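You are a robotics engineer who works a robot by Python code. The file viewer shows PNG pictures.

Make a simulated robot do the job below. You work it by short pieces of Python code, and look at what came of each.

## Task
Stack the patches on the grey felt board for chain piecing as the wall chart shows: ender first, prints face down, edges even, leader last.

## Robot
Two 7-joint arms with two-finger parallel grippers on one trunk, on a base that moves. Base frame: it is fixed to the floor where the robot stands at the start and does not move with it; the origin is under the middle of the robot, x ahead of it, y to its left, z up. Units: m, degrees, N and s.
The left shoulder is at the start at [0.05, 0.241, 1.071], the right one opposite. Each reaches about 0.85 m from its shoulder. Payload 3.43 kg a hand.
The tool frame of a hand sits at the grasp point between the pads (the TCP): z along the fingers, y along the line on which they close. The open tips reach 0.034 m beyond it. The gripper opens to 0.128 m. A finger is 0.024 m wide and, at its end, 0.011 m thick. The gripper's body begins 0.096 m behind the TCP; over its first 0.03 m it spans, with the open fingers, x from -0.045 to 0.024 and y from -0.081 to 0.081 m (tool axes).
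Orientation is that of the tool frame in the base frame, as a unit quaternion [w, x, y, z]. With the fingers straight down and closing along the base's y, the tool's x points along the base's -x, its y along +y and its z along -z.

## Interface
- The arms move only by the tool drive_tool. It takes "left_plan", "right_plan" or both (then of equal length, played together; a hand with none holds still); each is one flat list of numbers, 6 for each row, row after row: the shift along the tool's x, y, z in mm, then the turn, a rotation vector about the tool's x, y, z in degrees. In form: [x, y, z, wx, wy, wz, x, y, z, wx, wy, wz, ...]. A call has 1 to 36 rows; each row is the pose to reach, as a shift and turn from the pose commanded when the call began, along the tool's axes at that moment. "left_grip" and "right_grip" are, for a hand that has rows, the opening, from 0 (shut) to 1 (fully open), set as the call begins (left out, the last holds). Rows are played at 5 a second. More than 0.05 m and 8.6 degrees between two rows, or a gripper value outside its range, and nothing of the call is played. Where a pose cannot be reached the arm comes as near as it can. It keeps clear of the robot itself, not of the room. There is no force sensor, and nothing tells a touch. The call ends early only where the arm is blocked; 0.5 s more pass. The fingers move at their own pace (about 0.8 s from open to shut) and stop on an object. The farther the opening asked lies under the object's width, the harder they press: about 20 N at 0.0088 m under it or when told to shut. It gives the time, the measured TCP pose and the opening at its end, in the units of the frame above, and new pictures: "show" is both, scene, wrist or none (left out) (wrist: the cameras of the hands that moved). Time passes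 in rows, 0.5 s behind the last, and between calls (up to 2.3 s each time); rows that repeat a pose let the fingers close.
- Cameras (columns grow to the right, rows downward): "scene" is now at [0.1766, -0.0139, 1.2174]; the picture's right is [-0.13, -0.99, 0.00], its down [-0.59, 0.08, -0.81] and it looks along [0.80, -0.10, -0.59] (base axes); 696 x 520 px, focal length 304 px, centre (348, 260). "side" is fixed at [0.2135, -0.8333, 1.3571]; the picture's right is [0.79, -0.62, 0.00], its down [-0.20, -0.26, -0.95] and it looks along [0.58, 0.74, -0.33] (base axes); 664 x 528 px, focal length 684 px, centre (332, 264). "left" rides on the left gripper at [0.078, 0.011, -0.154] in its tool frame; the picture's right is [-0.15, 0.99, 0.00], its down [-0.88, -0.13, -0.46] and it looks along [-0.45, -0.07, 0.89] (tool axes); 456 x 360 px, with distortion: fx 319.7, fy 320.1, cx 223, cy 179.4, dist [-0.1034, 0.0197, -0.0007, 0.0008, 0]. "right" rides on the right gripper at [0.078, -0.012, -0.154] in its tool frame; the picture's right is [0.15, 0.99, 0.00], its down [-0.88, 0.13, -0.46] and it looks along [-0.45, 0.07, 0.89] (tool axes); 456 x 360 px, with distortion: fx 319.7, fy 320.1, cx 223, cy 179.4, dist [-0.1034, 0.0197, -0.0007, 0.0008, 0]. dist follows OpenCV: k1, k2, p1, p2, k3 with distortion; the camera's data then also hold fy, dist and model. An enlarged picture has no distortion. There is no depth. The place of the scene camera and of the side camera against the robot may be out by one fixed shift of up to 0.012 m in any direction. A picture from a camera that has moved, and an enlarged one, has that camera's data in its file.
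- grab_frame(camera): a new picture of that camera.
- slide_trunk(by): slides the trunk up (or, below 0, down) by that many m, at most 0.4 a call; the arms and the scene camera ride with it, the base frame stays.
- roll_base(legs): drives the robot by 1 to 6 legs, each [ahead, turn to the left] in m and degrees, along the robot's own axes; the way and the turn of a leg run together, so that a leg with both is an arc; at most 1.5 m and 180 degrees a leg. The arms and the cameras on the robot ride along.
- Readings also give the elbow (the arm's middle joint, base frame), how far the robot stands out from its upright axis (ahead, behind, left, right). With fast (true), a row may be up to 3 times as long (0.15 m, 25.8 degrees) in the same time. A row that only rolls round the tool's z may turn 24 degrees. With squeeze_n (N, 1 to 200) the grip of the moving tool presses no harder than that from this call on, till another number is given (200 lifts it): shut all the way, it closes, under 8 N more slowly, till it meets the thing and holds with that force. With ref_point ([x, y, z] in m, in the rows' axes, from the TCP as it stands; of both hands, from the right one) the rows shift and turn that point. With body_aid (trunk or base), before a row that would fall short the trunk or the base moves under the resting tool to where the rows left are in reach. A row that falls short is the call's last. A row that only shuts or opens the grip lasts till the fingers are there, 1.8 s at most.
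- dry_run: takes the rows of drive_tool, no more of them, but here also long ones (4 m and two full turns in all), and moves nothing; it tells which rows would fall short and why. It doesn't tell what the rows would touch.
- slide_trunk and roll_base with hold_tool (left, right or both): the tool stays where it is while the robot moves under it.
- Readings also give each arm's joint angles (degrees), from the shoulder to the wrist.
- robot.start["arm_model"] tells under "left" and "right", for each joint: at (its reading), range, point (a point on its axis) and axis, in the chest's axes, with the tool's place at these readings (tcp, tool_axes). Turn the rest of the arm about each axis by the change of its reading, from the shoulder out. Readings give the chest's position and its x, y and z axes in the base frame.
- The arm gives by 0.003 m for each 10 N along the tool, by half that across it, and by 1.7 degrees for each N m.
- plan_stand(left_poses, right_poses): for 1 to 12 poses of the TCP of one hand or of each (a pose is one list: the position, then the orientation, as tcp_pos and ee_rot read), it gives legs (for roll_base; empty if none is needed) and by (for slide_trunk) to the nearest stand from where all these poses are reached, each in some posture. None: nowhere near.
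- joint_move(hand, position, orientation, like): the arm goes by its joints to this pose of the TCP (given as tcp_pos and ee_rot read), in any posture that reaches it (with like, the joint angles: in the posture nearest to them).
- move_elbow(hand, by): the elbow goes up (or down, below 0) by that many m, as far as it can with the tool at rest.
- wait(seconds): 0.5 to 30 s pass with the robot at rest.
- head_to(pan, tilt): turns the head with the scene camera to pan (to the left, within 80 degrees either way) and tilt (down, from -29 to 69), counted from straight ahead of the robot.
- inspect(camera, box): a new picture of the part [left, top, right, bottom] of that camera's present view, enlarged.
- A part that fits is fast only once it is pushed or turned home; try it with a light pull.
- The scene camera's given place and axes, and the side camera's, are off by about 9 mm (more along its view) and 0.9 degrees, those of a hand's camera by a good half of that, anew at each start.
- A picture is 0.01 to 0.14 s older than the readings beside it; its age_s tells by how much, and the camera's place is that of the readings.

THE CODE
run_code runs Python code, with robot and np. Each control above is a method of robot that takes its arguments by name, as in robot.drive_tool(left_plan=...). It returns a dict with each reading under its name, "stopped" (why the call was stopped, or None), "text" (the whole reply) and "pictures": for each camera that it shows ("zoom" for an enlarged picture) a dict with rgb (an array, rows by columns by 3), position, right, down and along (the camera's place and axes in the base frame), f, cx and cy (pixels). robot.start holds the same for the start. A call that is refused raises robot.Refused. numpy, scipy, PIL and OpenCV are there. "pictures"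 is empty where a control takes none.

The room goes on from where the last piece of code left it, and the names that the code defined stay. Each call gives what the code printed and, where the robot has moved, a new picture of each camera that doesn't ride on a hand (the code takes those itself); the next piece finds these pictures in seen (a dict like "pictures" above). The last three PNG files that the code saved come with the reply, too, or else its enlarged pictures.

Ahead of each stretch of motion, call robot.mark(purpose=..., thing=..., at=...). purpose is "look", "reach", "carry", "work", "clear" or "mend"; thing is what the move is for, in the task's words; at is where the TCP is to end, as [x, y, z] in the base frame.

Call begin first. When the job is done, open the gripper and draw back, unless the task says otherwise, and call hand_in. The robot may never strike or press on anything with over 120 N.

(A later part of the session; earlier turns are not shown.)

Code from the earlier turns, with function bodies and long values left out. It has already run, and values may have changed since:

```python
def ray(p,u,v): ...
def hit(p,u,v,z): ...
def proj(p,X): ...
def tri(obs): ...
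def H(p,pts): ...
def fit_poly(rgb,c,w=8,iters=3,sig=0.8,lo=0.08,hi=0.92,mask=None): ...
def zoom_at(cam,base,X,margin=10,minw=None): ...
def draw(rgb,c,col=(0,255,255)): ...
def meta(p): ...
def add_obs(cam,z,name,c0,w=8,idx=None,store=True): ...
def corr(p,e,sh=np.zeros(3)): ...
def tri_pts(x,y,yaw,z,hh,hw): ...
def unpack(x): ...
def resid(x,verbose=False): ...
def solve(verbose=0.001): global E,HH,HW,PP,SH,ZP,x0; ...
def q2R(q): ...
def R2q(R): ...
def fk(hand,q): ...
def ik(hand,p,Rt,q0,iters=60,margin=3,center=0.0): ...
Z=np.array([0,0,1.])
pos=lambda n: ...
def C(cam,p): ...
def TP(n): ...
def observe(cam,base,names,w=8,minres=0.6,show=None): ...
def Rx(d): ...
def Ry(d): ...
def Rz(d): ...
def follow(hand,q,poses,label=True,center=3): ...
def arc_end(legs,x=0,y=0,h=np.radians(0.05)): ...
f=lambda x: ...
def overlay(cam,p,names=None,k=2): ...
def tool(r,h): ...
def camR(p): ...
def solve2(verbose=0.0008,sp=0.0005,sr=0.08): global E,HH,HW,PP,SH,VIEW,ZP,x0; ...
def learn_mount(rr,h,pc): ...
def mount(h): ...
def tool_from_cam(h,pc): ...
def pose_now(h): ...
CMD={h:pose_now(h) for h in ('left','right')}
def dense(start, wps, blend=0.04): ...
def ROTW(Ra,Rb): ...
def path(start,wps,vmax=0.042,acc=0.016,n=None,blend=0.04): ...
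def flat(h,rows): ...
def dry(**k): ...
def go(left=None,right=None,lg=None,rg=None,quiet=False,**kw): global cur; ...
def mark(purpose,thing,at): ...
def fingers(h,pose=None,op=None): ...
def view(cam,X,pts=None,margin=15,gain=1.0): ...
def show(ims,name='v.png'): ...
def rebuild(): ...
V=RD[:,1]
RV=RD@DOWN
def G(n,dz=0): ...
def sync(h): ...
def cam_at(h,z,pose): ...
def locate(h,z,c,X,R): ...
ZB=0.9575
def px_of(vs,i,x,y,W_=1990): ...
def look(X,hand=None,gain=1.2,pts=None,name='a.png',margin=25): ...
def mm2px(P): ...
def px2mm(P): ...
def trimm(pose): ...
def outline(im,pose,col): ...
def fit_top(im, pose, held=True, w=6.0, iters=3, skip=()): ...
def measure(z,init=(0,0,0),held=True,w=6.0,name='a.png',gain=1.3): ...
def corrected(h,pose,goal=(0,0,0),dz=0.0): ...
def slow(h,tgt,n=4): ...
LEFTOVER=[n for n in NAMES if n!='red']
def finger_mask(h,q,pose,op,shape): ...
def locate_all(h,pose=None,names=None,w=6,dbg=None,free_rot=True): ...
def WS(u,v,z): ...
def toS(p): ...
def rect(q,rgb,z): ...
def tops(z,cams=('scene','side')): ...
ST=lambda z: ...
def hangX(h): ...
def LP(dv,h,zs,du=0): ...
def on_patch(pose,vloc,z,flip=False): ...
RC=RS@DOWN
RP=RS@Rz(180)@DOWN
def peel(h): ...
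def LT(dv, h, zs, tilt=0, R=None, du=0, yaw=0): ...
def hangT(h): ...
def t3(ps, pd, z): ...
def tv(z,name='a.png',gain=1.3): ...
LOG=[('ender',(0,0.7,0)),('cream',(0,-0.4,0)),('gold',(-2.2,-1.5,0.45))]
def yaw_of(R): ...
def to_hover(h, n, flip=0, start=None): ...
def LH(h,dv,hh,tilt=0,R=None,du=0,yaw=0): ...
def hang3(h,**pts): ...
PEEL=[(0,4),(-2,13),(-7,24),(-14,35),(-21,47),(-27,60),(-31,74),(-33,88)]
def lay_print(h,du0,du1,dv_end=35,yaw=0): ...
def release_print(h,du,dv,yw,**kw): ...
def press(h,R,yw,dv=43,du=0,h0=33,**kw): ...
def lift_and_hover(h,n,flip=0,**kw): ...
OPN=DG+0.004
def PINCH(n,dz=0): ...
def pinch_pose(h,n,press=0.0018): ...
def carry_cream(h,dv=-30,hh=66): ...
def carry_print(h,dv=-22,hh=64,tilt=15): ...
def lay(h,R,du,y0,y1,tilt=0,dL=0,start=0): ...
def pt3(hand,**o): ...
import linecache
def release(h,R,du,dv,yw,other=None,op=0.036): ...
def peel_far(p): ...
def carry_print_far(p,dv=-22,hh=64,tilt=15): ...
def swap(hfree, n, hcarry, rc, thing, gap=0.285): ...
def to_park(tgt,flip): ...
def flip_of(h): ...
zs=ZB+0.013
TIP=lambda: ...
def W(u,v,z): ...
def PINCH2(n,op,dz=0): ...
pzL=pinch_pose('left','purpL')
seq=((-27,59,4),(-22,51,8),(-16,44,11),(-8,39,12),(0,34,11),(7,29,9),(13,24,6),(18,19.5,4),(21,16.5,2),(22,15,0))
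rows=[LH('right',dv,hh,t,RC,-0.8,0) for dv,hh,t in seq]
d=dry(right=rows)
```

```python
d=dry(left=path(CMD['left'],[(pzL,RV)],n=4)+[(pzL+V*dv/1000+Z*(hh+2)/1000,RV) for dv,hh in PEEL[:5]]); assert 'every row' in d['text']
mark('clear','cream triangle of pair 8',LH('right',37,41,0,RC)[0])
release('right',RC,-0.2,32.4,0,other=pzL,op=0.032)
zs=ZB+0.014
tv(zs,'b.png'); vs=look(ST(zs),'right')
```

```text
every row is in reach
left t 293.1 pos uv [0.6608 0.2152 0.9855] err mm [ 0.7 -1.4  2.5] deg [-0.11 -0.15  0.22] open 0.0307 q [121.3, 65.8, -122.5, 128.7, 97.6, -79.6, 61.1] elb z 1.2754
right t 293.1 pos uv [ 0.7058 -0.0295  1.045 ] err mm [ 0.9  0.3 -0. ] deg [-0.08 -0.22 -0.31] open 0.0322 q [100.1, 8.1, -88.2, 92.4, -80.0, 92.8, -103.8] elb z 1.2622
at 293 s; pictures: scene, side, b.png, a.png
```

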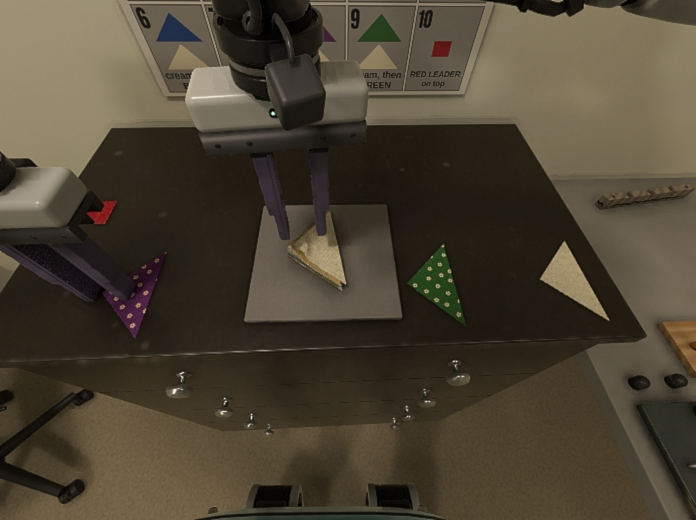

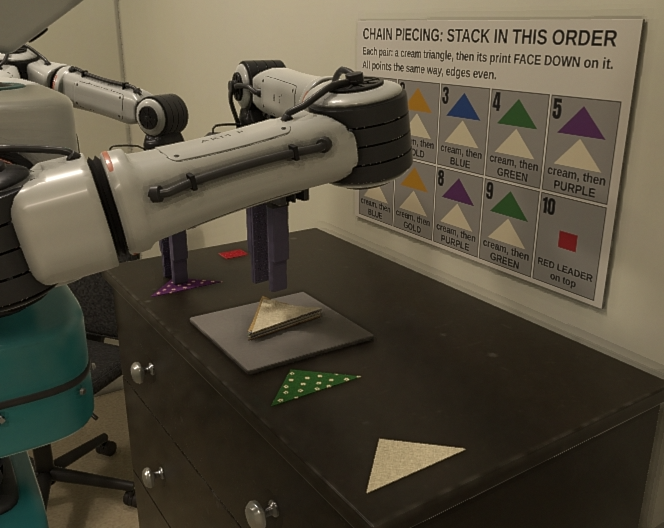

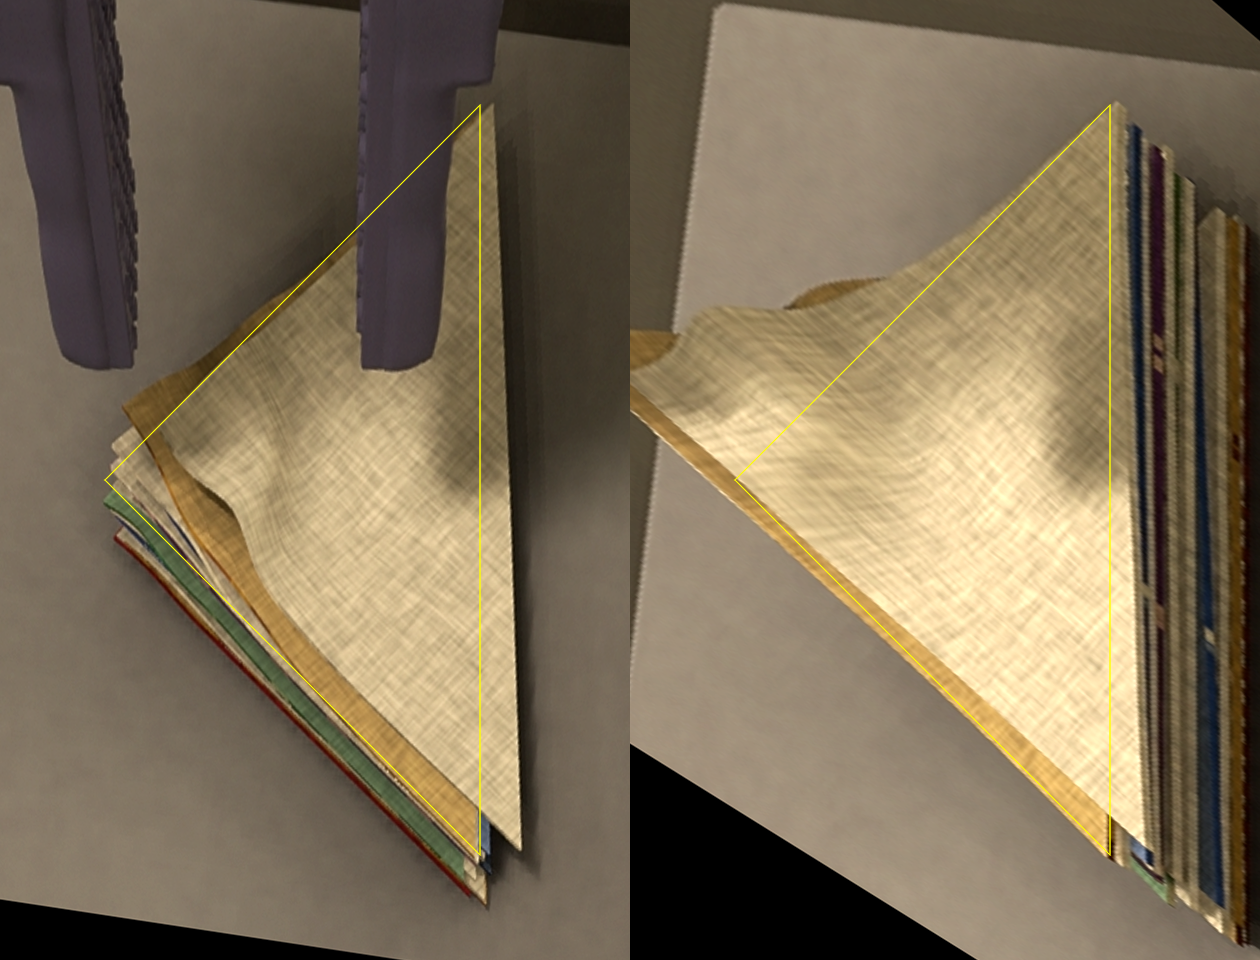

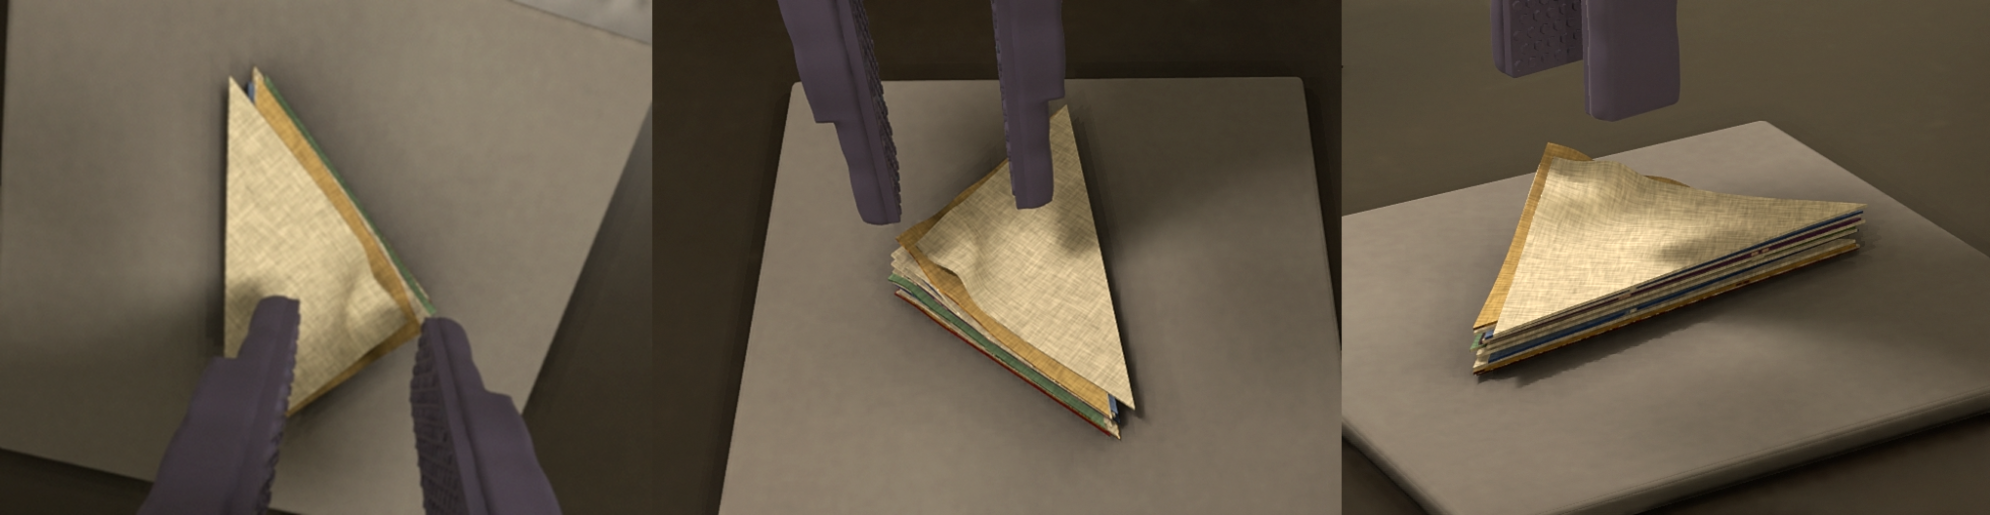

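```python
mark('mend','cream triangle of pair 8',LH('right',41,5,0,RC)[0])
rows=[LH('right',a,b,0,RC,c,y) for a,b,c,y in ((37,38,0,0.5),(36.5,31,0,1),(36,22,0,1),(36,13,0,1),(36.3,7.5,0,1),(37.5,5.5,0.2,0.6),(39.3,5,0.4,0),(40.6,5,0.6,-0.5))]
go(right=rows,rg=0.0,left=[(pzL,RV)],lg=0.0)
LEFTOVER.remove('purpL')
m=measure(zs+0.001,(0,-1,0.7),w=4,gain=1.3)
X=np.array([*TP('purpL')]); show([view(c_,X,None,gain=1.4,margin=20)[1] for c_ in ('left','scene','side')],'c.png')
```

```text
left t 295.0 pos uv [0.6612 0.2143 0.9855] err mm [ 1.1 -2.3  2.5] deg [-0.23 -0.28  0.07] open 0.002 q [121.3, 65.8, -122.4, 128.8, 97.5, -79.4, 61.1] elb z 1.2754
right t 295.0 pos uv [ 0.7061 -0.0273  1.0099] err mm [ 0.8 -0.8 -0.1] deg [ 0.03 -0.01 -0.1 ] open 0.0 q [96.8, 7.9, -90.8, 93.0, -83.3, 89.8, -103.2] elb z 1.2433
scene u,v,yaw [-0.13 -5.    1.43] inliers [1.0, 1.0, 0.97]
side u,v,yaw [-0.06 -5.85  0.38] inliers [0.84, 1.0, 0.0]
at 295 s; pictures: scene, side, a.png, c.png
```

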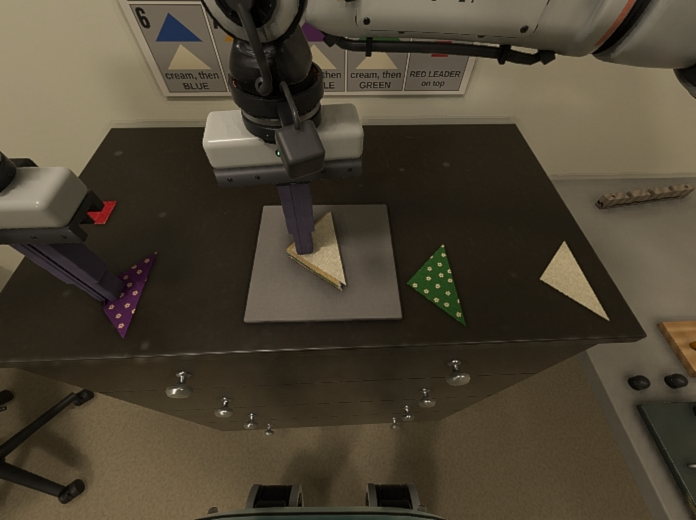

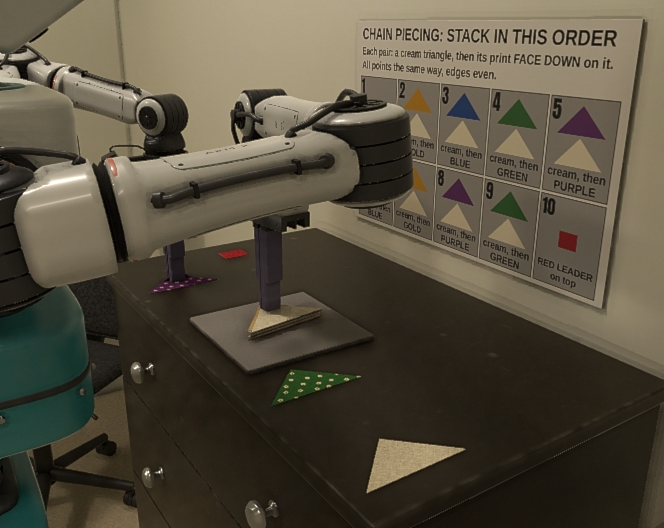

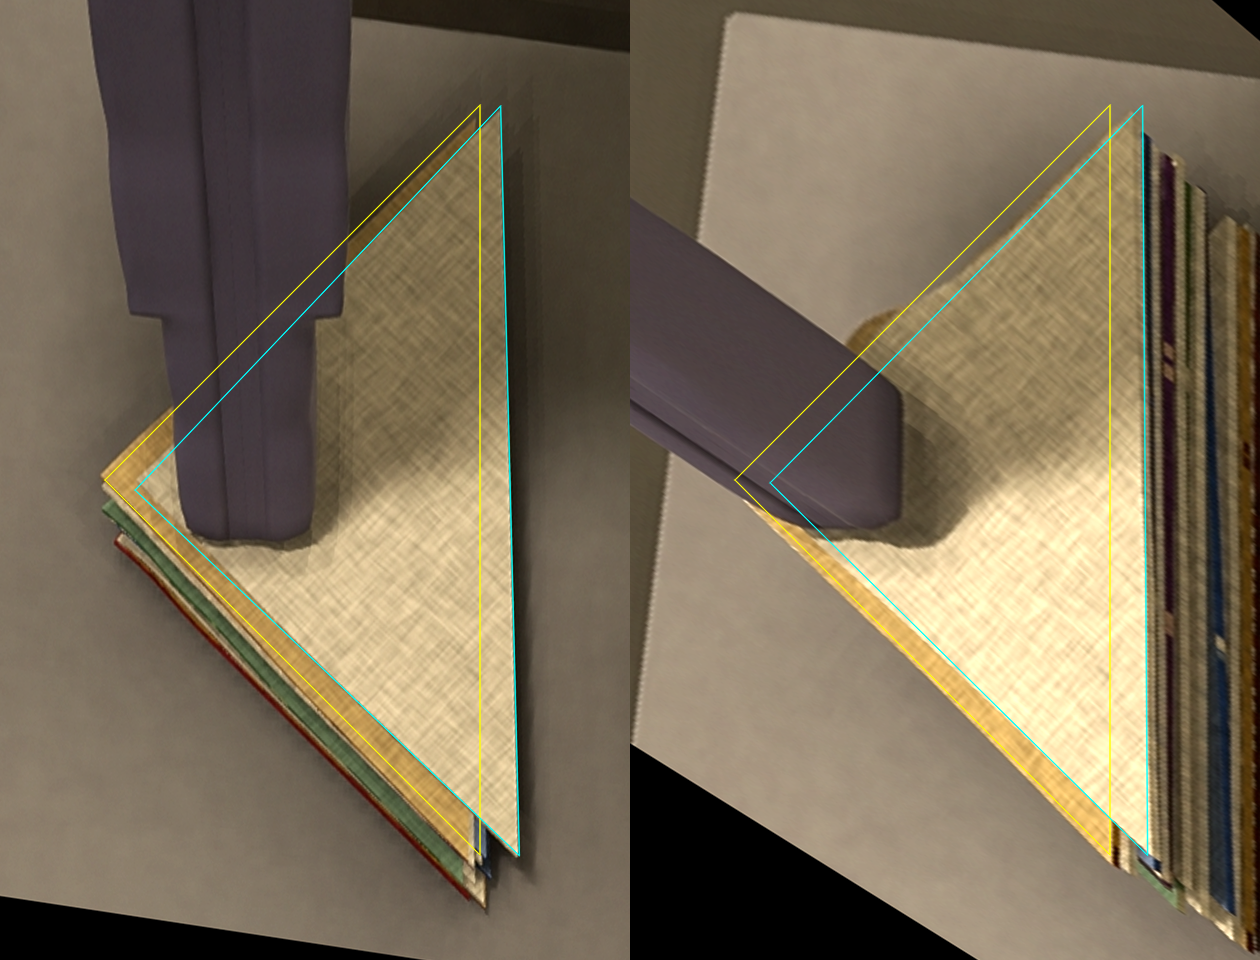

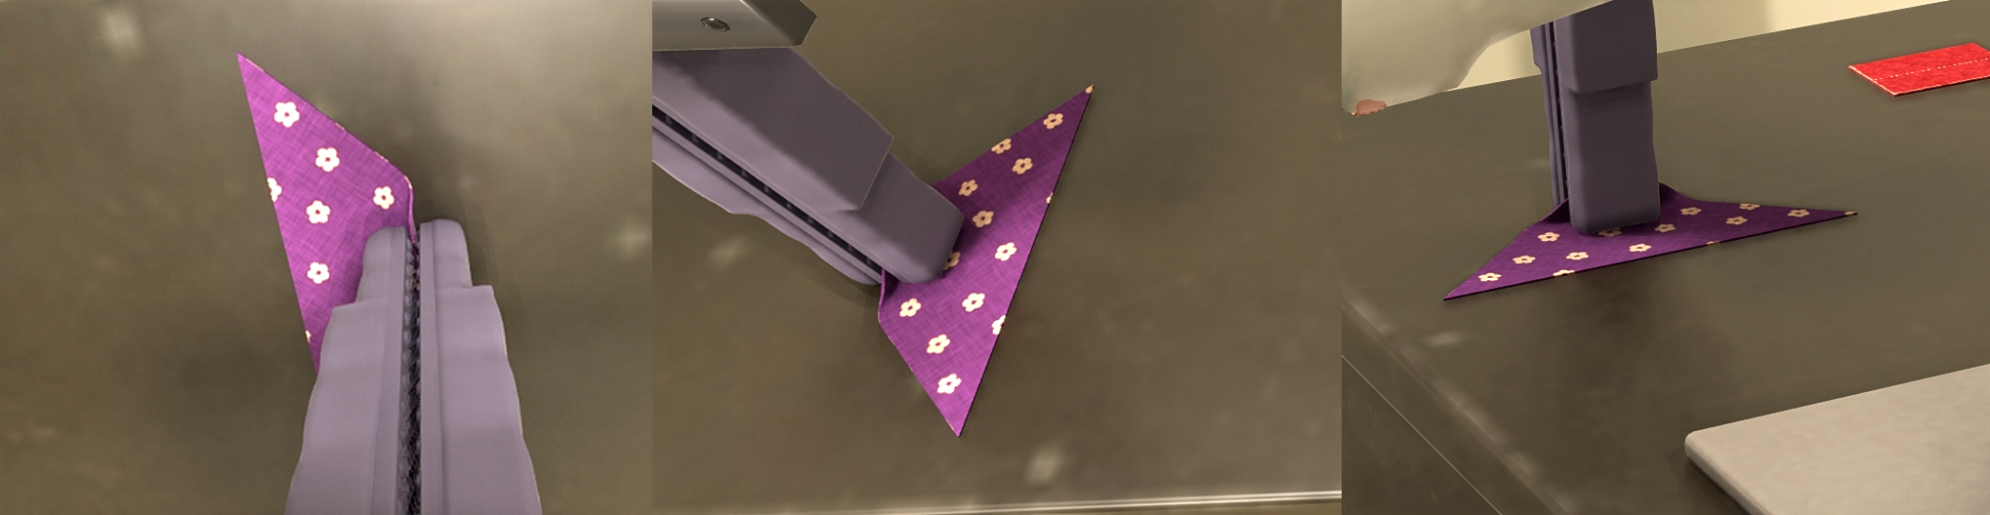

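```python
go(right=[LH('right',a,b,0,RC,c,y) for a,b,c,y in ((42.3,5.2,0.7,-0.7),(44,5.4,0.9,-1.0),(45.2,5.4,1.0,-1.2))])
m=measure(zs+0.001,(0,-1,0.7),w=4,gain=1.3)
```

```text
right t 296.0 pos uv [ 0.7065 -0.0218  1.01  ] err mm [ 1.2  0.1 -0.4] deg [ 0.09 -0.15  0.13] open 0.0 q [96.9, 6.9, -90.7, 92.2, -83.2, 89.9, -102.5] elb z 1.2463
scene u,v,yaw [-0.16 -4.91  2.01] inliers [1.0, 1.0, 1.0]
side u,v,yaw [-0.12 -5.26  1.8 ] inliers [0.68, 1.0, 0.75]
at 296 s; pictures: scene, side, a.png
```

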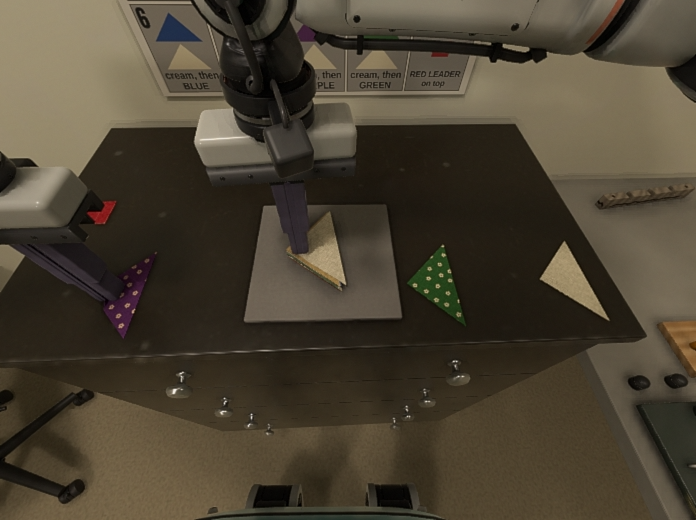

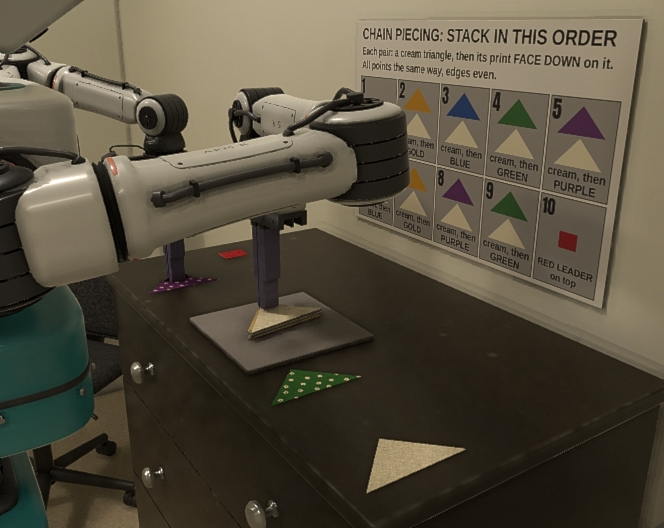

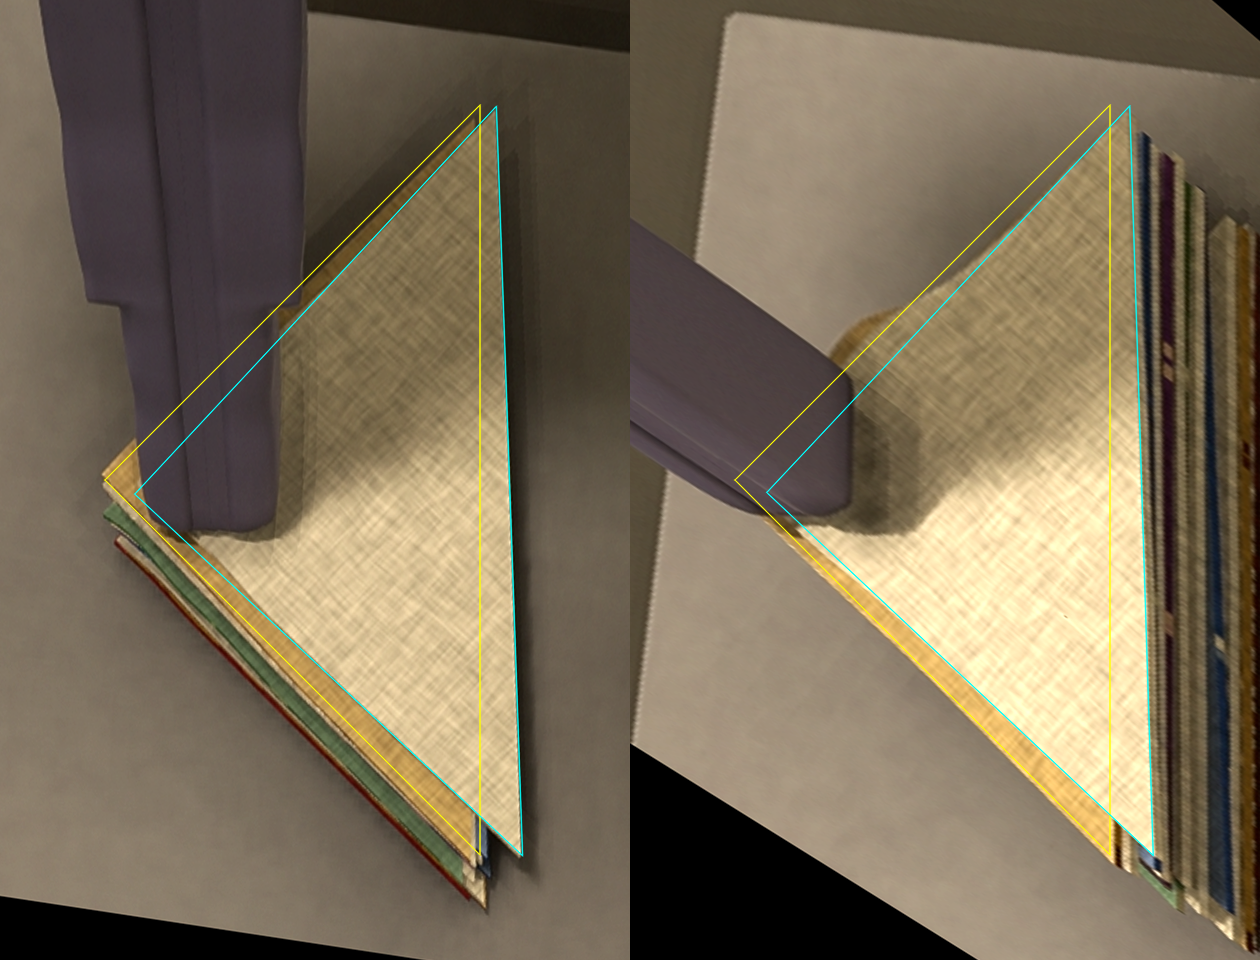

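```python
go(right=[LH('right',a,b,0,RC,c,y) for a,b,c,y in ((43,7.5,0.7,-0.5),(38.5,7.5,0.2,0.5),(36.3,5,0,1),(36.2,2.4,0,1),(37.3,2.2,0.1,0.7),(39,2.2,0.3,0.2),(40,2.2,0.5,-0.2))])
m=measure(zs+0.001,(0,-2,1),w=4,gain=1.3)
```

```text
right t 297.6 pos uv [ 0.7063 -0.027   1.0084] err mm [1.  0.2 1.2] deg [ 0.15 -0.27  0.14] open 0.0 q [96.5, 8.0, -90.8, 93.2, -83.6, 89.6, -103.6] elb z 1.2416
scene u,v,yaw [-0.53 -5.07  0.99] inliers [1.0, 1.0, 0.97]
side u,v,yaw [-0.59 -5.45  1.04] inliers [0.87, 1.0, 0.77]
at 298 s; pictures: scene, side, a.png
```

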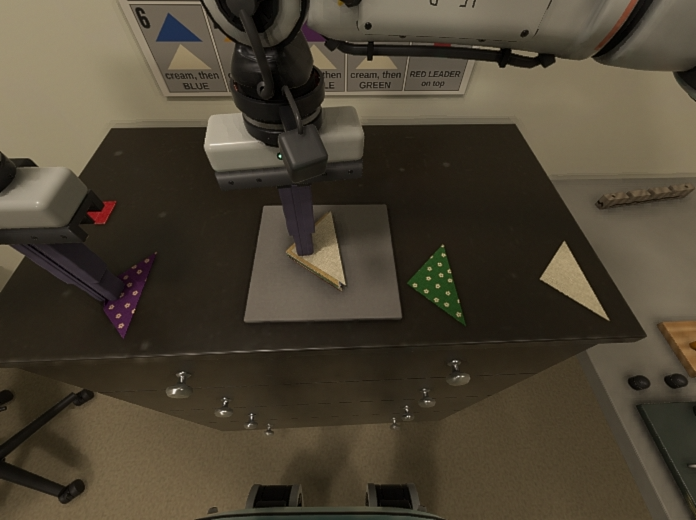

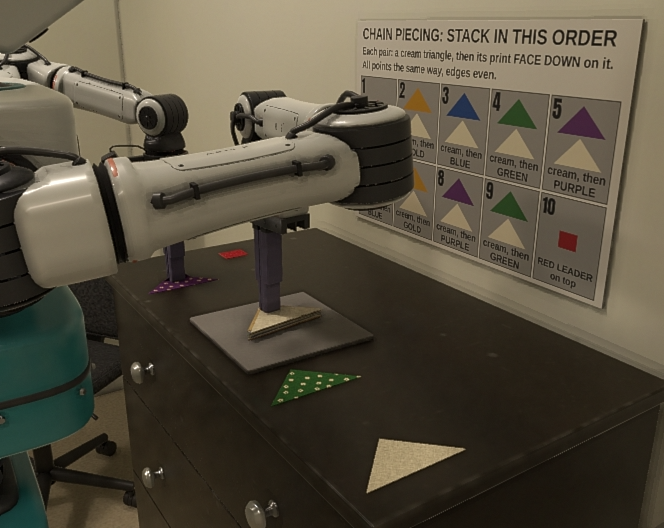

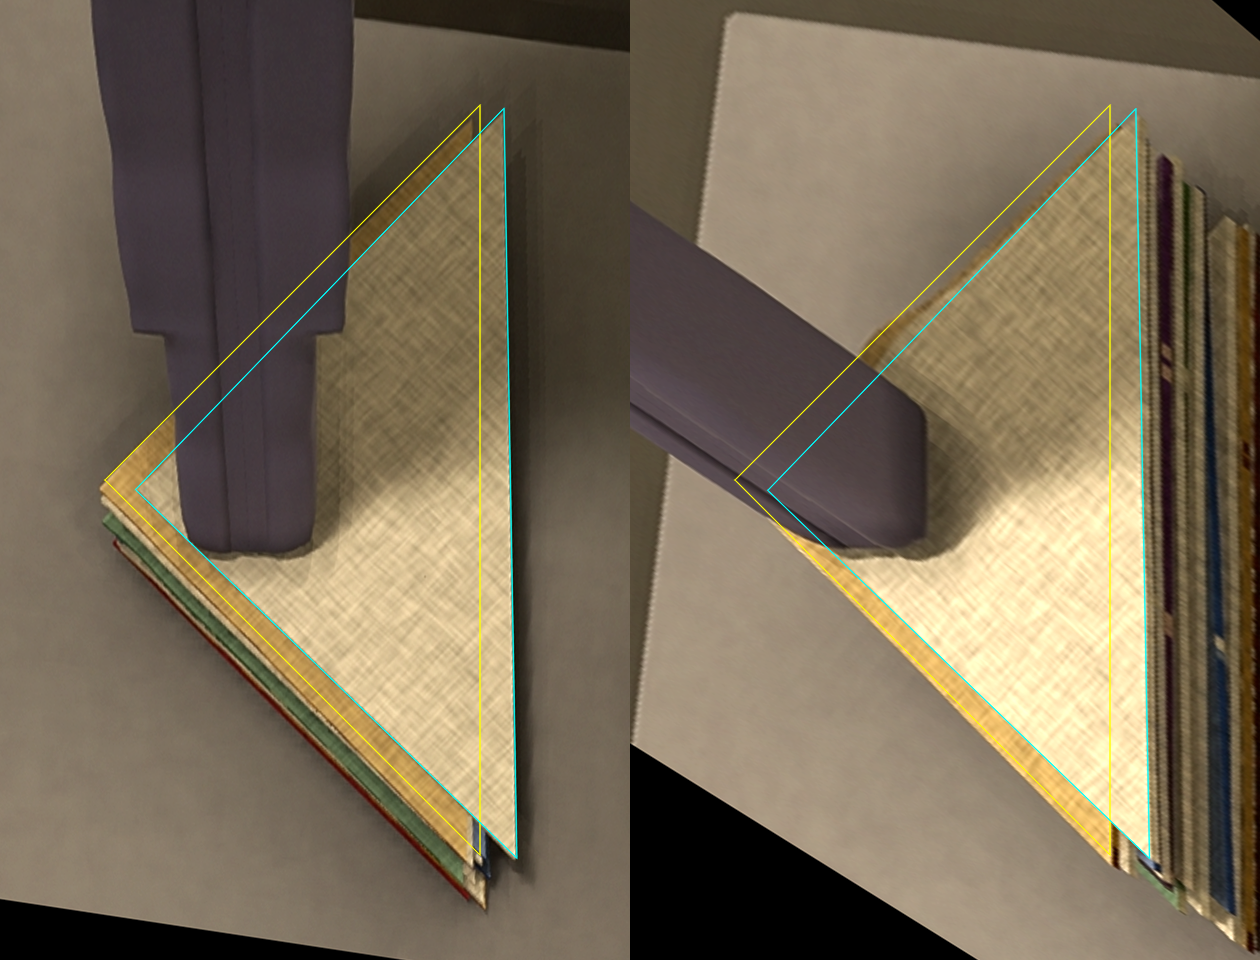

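```python
go(right=[LH('right',a,b,0,RC,c,y) for a,b,c,y in ((41.5,1.7,0.6,-0.2),(43,1.6,0.7,-0.3))])
m=measure(zs+0.001,(0,-3,1),w=4,gain=1.3)
```

```text
right t 298.3 pos uv [ 0.7073 -0.0238  1.0071] err mm [2.2 0.4 0.5] deg [ 0.14 -0.19  0.19] open 0.0 q [96.6, 7.5, -90.8, 92.6, -83.6, 89.6, -103.6] elb z 1.2408
scene u,v,yaw [-0.09 -2.26  0.25] inliers [1.0, 1.0, 1.0]
side u,v,yaw [ 0.52 -2.94 -1.14] inliers [0.75, 0.83, 1.0]
at 298 s; pictures: scene, side, a.png
```

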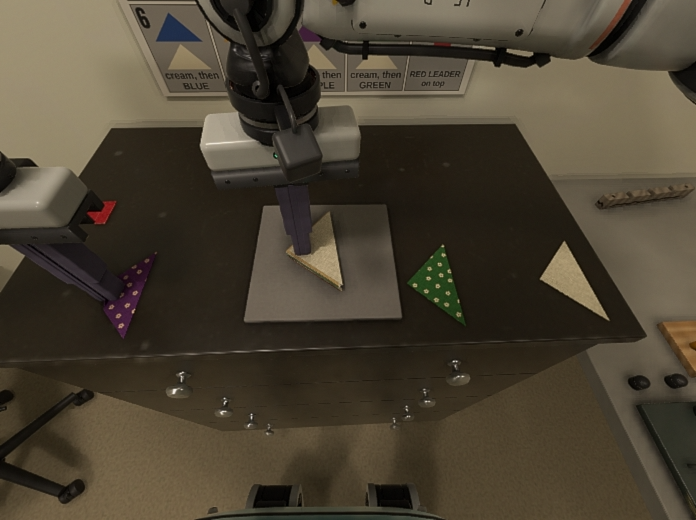

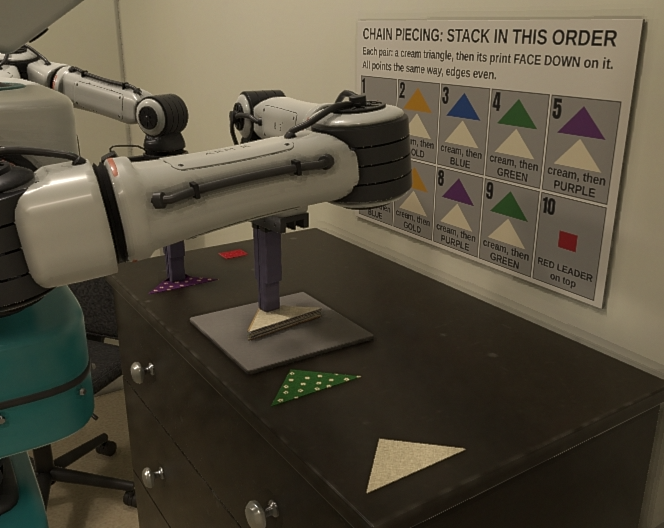

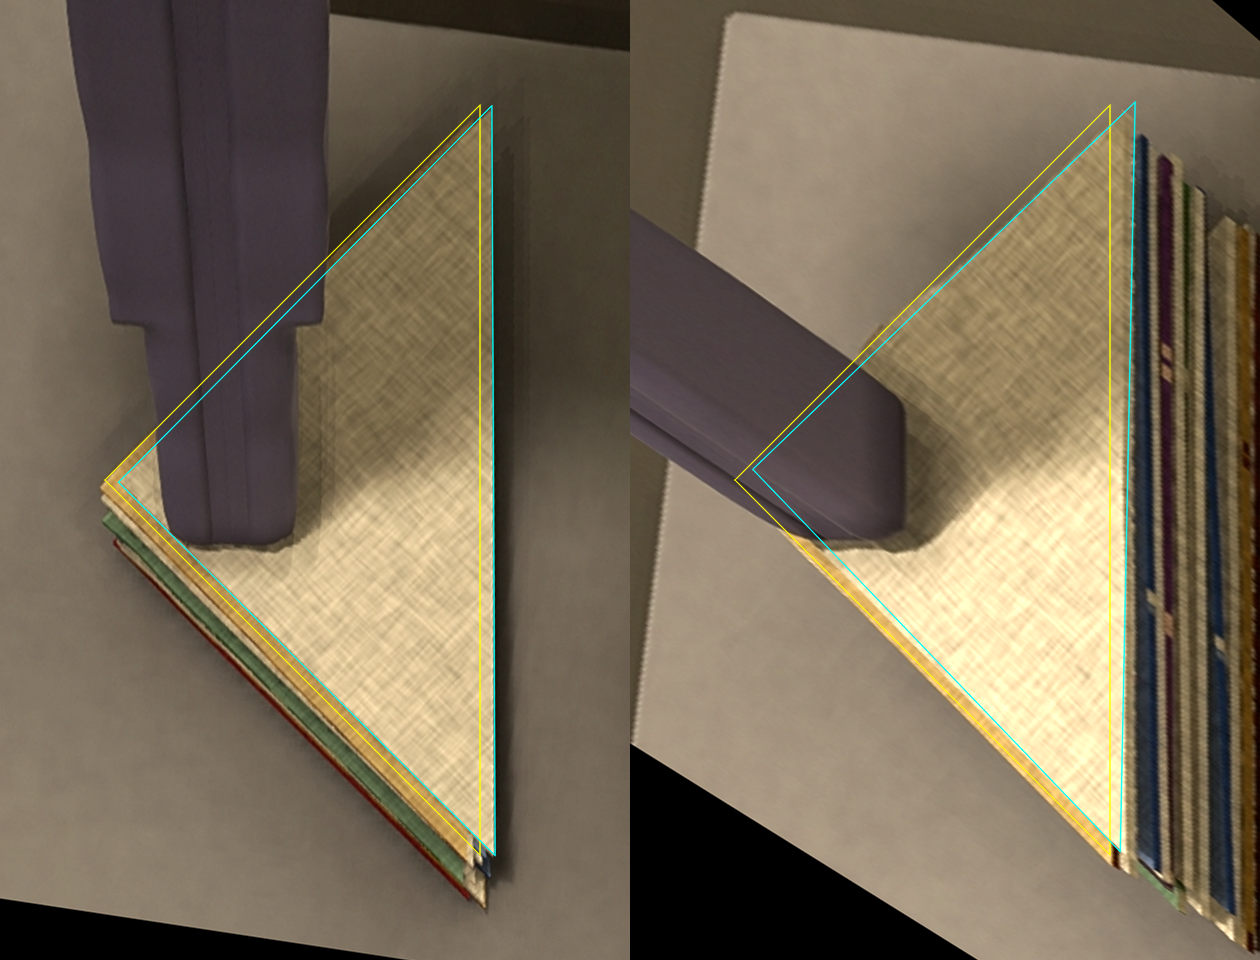

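```python
rows=[LH('right',a,b,0,RC,c,y) for a,b,c,y in ((44.3,1.6,0.7,-0.1),(45.2,1.7,0.7,0.1),(45.6,5,0.7,0.1),(45.4,18,0.7,0.1))]
rf=to_hover('right','cR1',0,start=rows[-1]); rc=carry_print('left'); print(len(rf),len(rc))
d=dry(right=rows+rf,left=[CMD['left']]*4+rc); assert 'every row' in d['text']
go(right=rows,quiet=True)
mark('carry','purple print of pair 8',rc[-1][0])
go(right=rf,left=rc,rg=OPN)
tv(zs,'b.png',gain=1.5)
vs=look(hangT('left'),'left',margin=10,gain=1.4)
pzR=pinch_pose('right','cR1')
```

```text
12 30
every row is in reach
left t 306.0 pos uv [ 0.7125 -0.0798  1.067 ] err mm [ 2.5 -1.8 -2.8] deg [-0.23  0.01  0.08] open 0.002 q [104.1, 21.5, -89.7, 102.4, 104.0, -77.4, -89.9] elb z 1.2777
right t 306.0 pos uv [ 0.6621 -0.353   0.9911] err mm [ 1.  -0.6 -2.4] deg [ 0.02 -0.16 -0.04] open 0.031 q [93.5, 69.4, -89.7, 123.0, -87.1, 92.2, -128.6] elb z 1.2154
right true-cmd mm [ 0.69 -0.91 -2.55] deg [ 0.07 -0.02 -0.02] n 97 med px 0.13
at 306 s; pictures: scene, side, b.png, a.png
```

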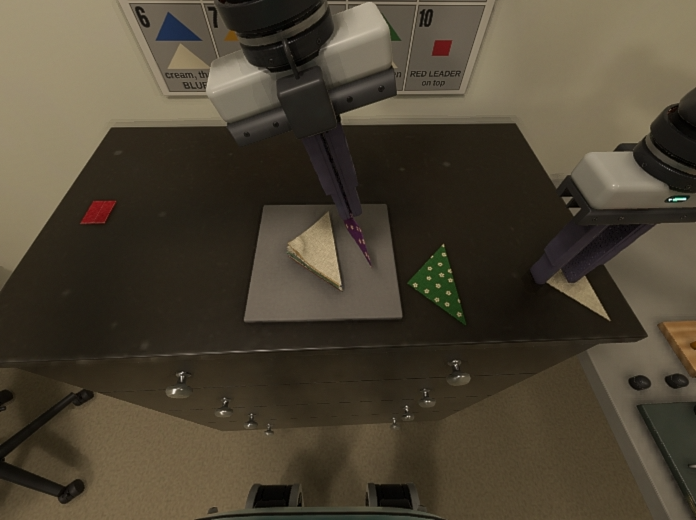

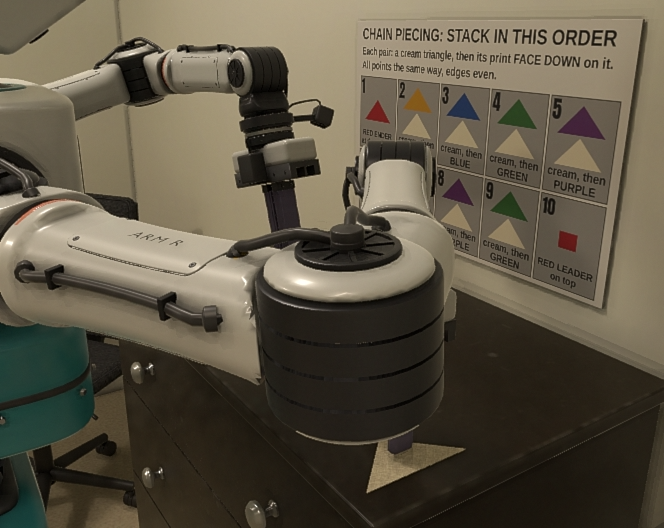

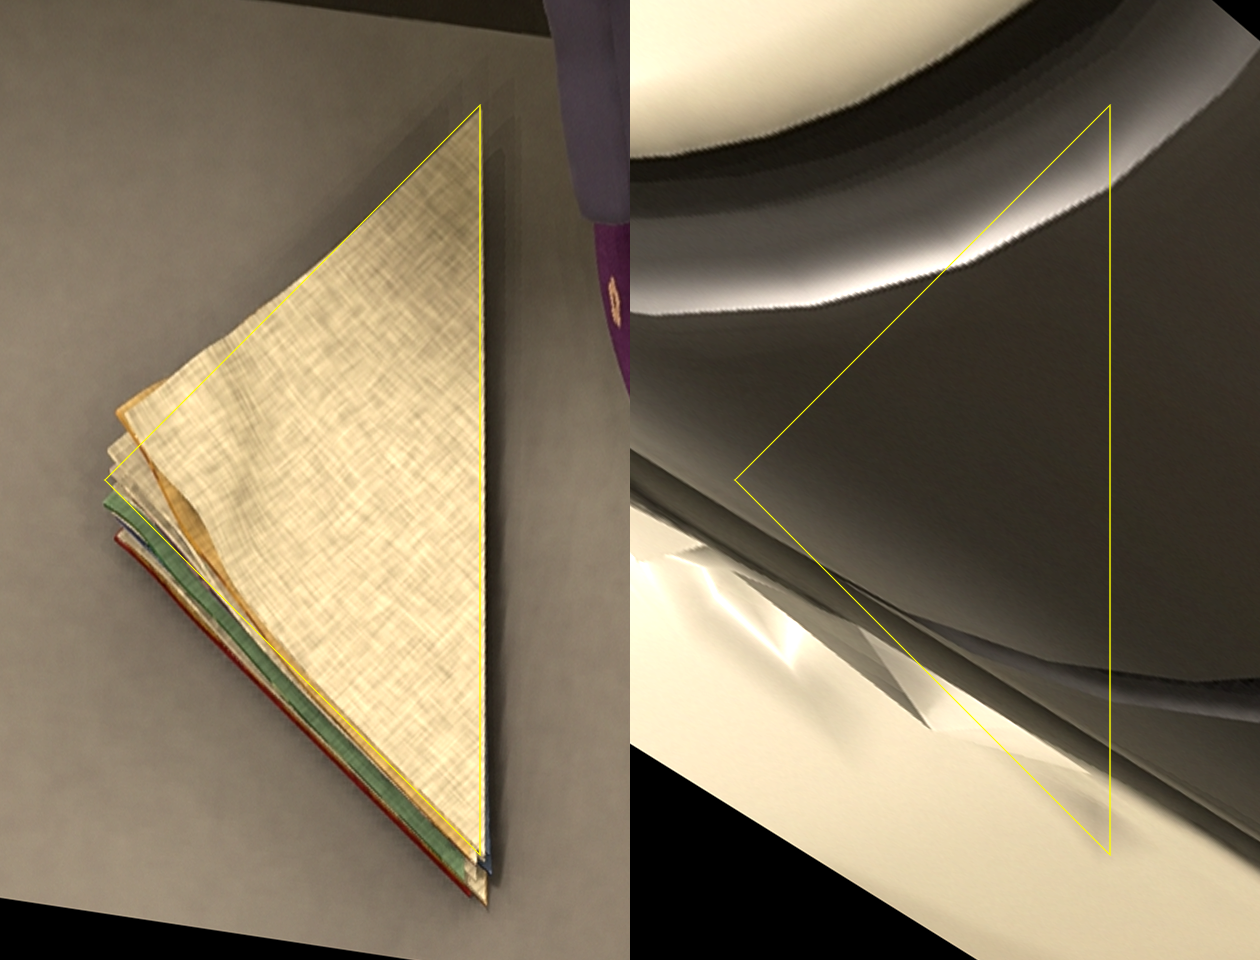

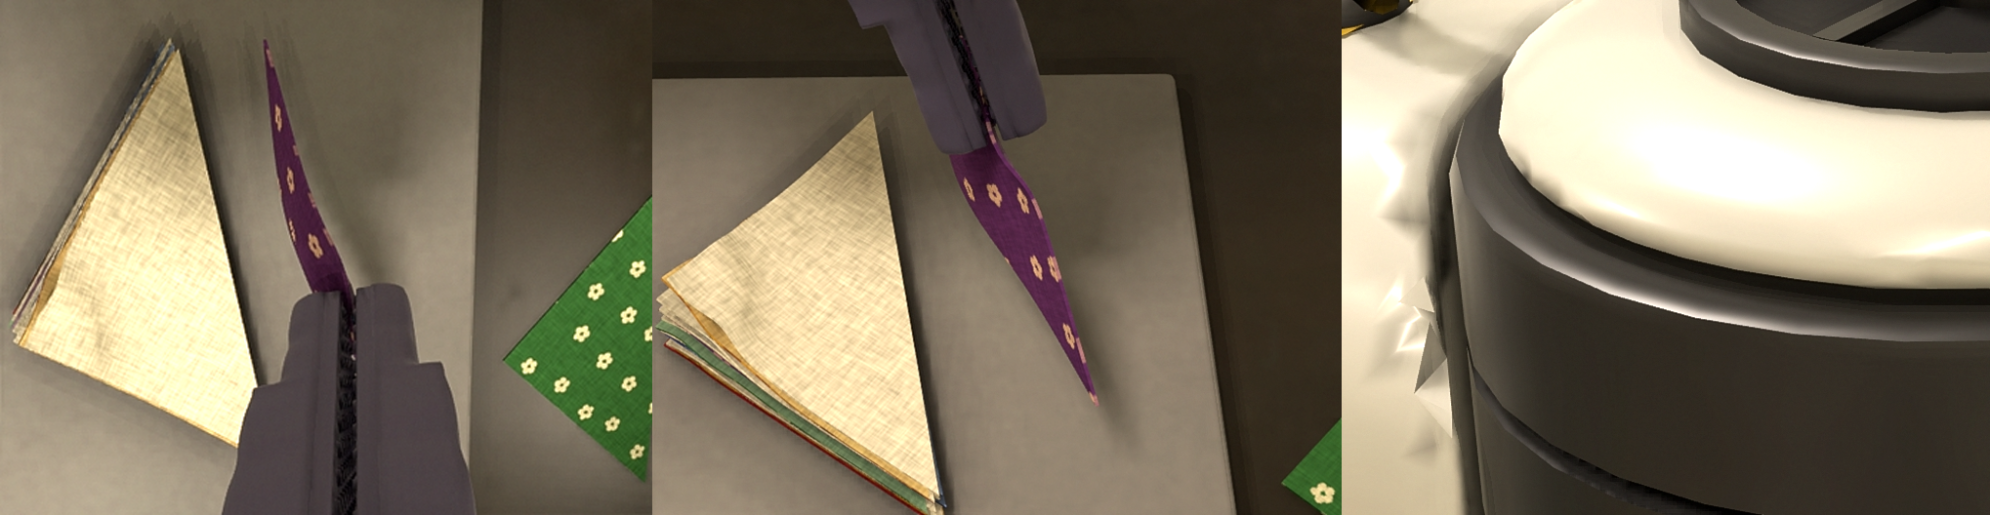

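```python
LOG.append(('cream',(0,-0.7,0.3)))
hang3('left',near={'s':(1097,406)},far={'h':(265,40)})
seq=((-21,57,17,0),(-19,49,19,0),(-16,41,20,0),(-11,35,19,0),(-5,31,17,0),(2,27,14,0),(9,22.5,10,0.3),(15,19,6,0.6),(19,16.5,3,1),(21.5,15,1,1))
rows=[LH('left',dv,hh,t,RP,-0.8,yw) for dv,hh,t,yw in seq]
d=dry(left=rows); assert 'every row' in d['text']
mark('carry','purple print of pair 8',LH('left',31,15,0,RP)[0])
go(left=rows)
tv(zs+0.001,gain=1.6); vs=look(ST(zs),'left',name='b.png',gain=1.4)
```

```text
near [([-67.0, -13.0, -27.0], 73), ([-61.0, -14.0, -35.0], 72), ([-56.0, -16.0, -43.0], 73), ([-51.0, -18.0, -52.0], 75), ([-46.0, -20.0, -60.0], 78), ([-41.0, -22.0, -68.0], 82), ([-35.0, -23.0, -77.0], 88), ([-30.0, -25.0, -85.0], 94)]
far [([66.0, 9.0, 3.0], 67), ([66.0, 8.0, -7.0], 66), ([65.0, 6.0, -17.0], 67), ([64.0, 5.0, -26.0], 69), ([63.0, 3.0, -36.0], 73), ([62.0, 1.0, -46.0], 77), ([61.0, -0.0, -56.0], 83), ([61.0, -2.0, -66.0], 89)]
every row is in reach
left t 308.3 pos uv [ 0.707  -0.0456  1.0204] err mm [ 1.8 -2.6 -1.6] deg [-0.03  0.06  0.34] open 0.002 q [103.7, 17.4, -96.5, 100.7, 102.5, -84.4, -87.9] elb z 1.2738
at 308 s; pictures: scene, side, a.png, b.png
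```

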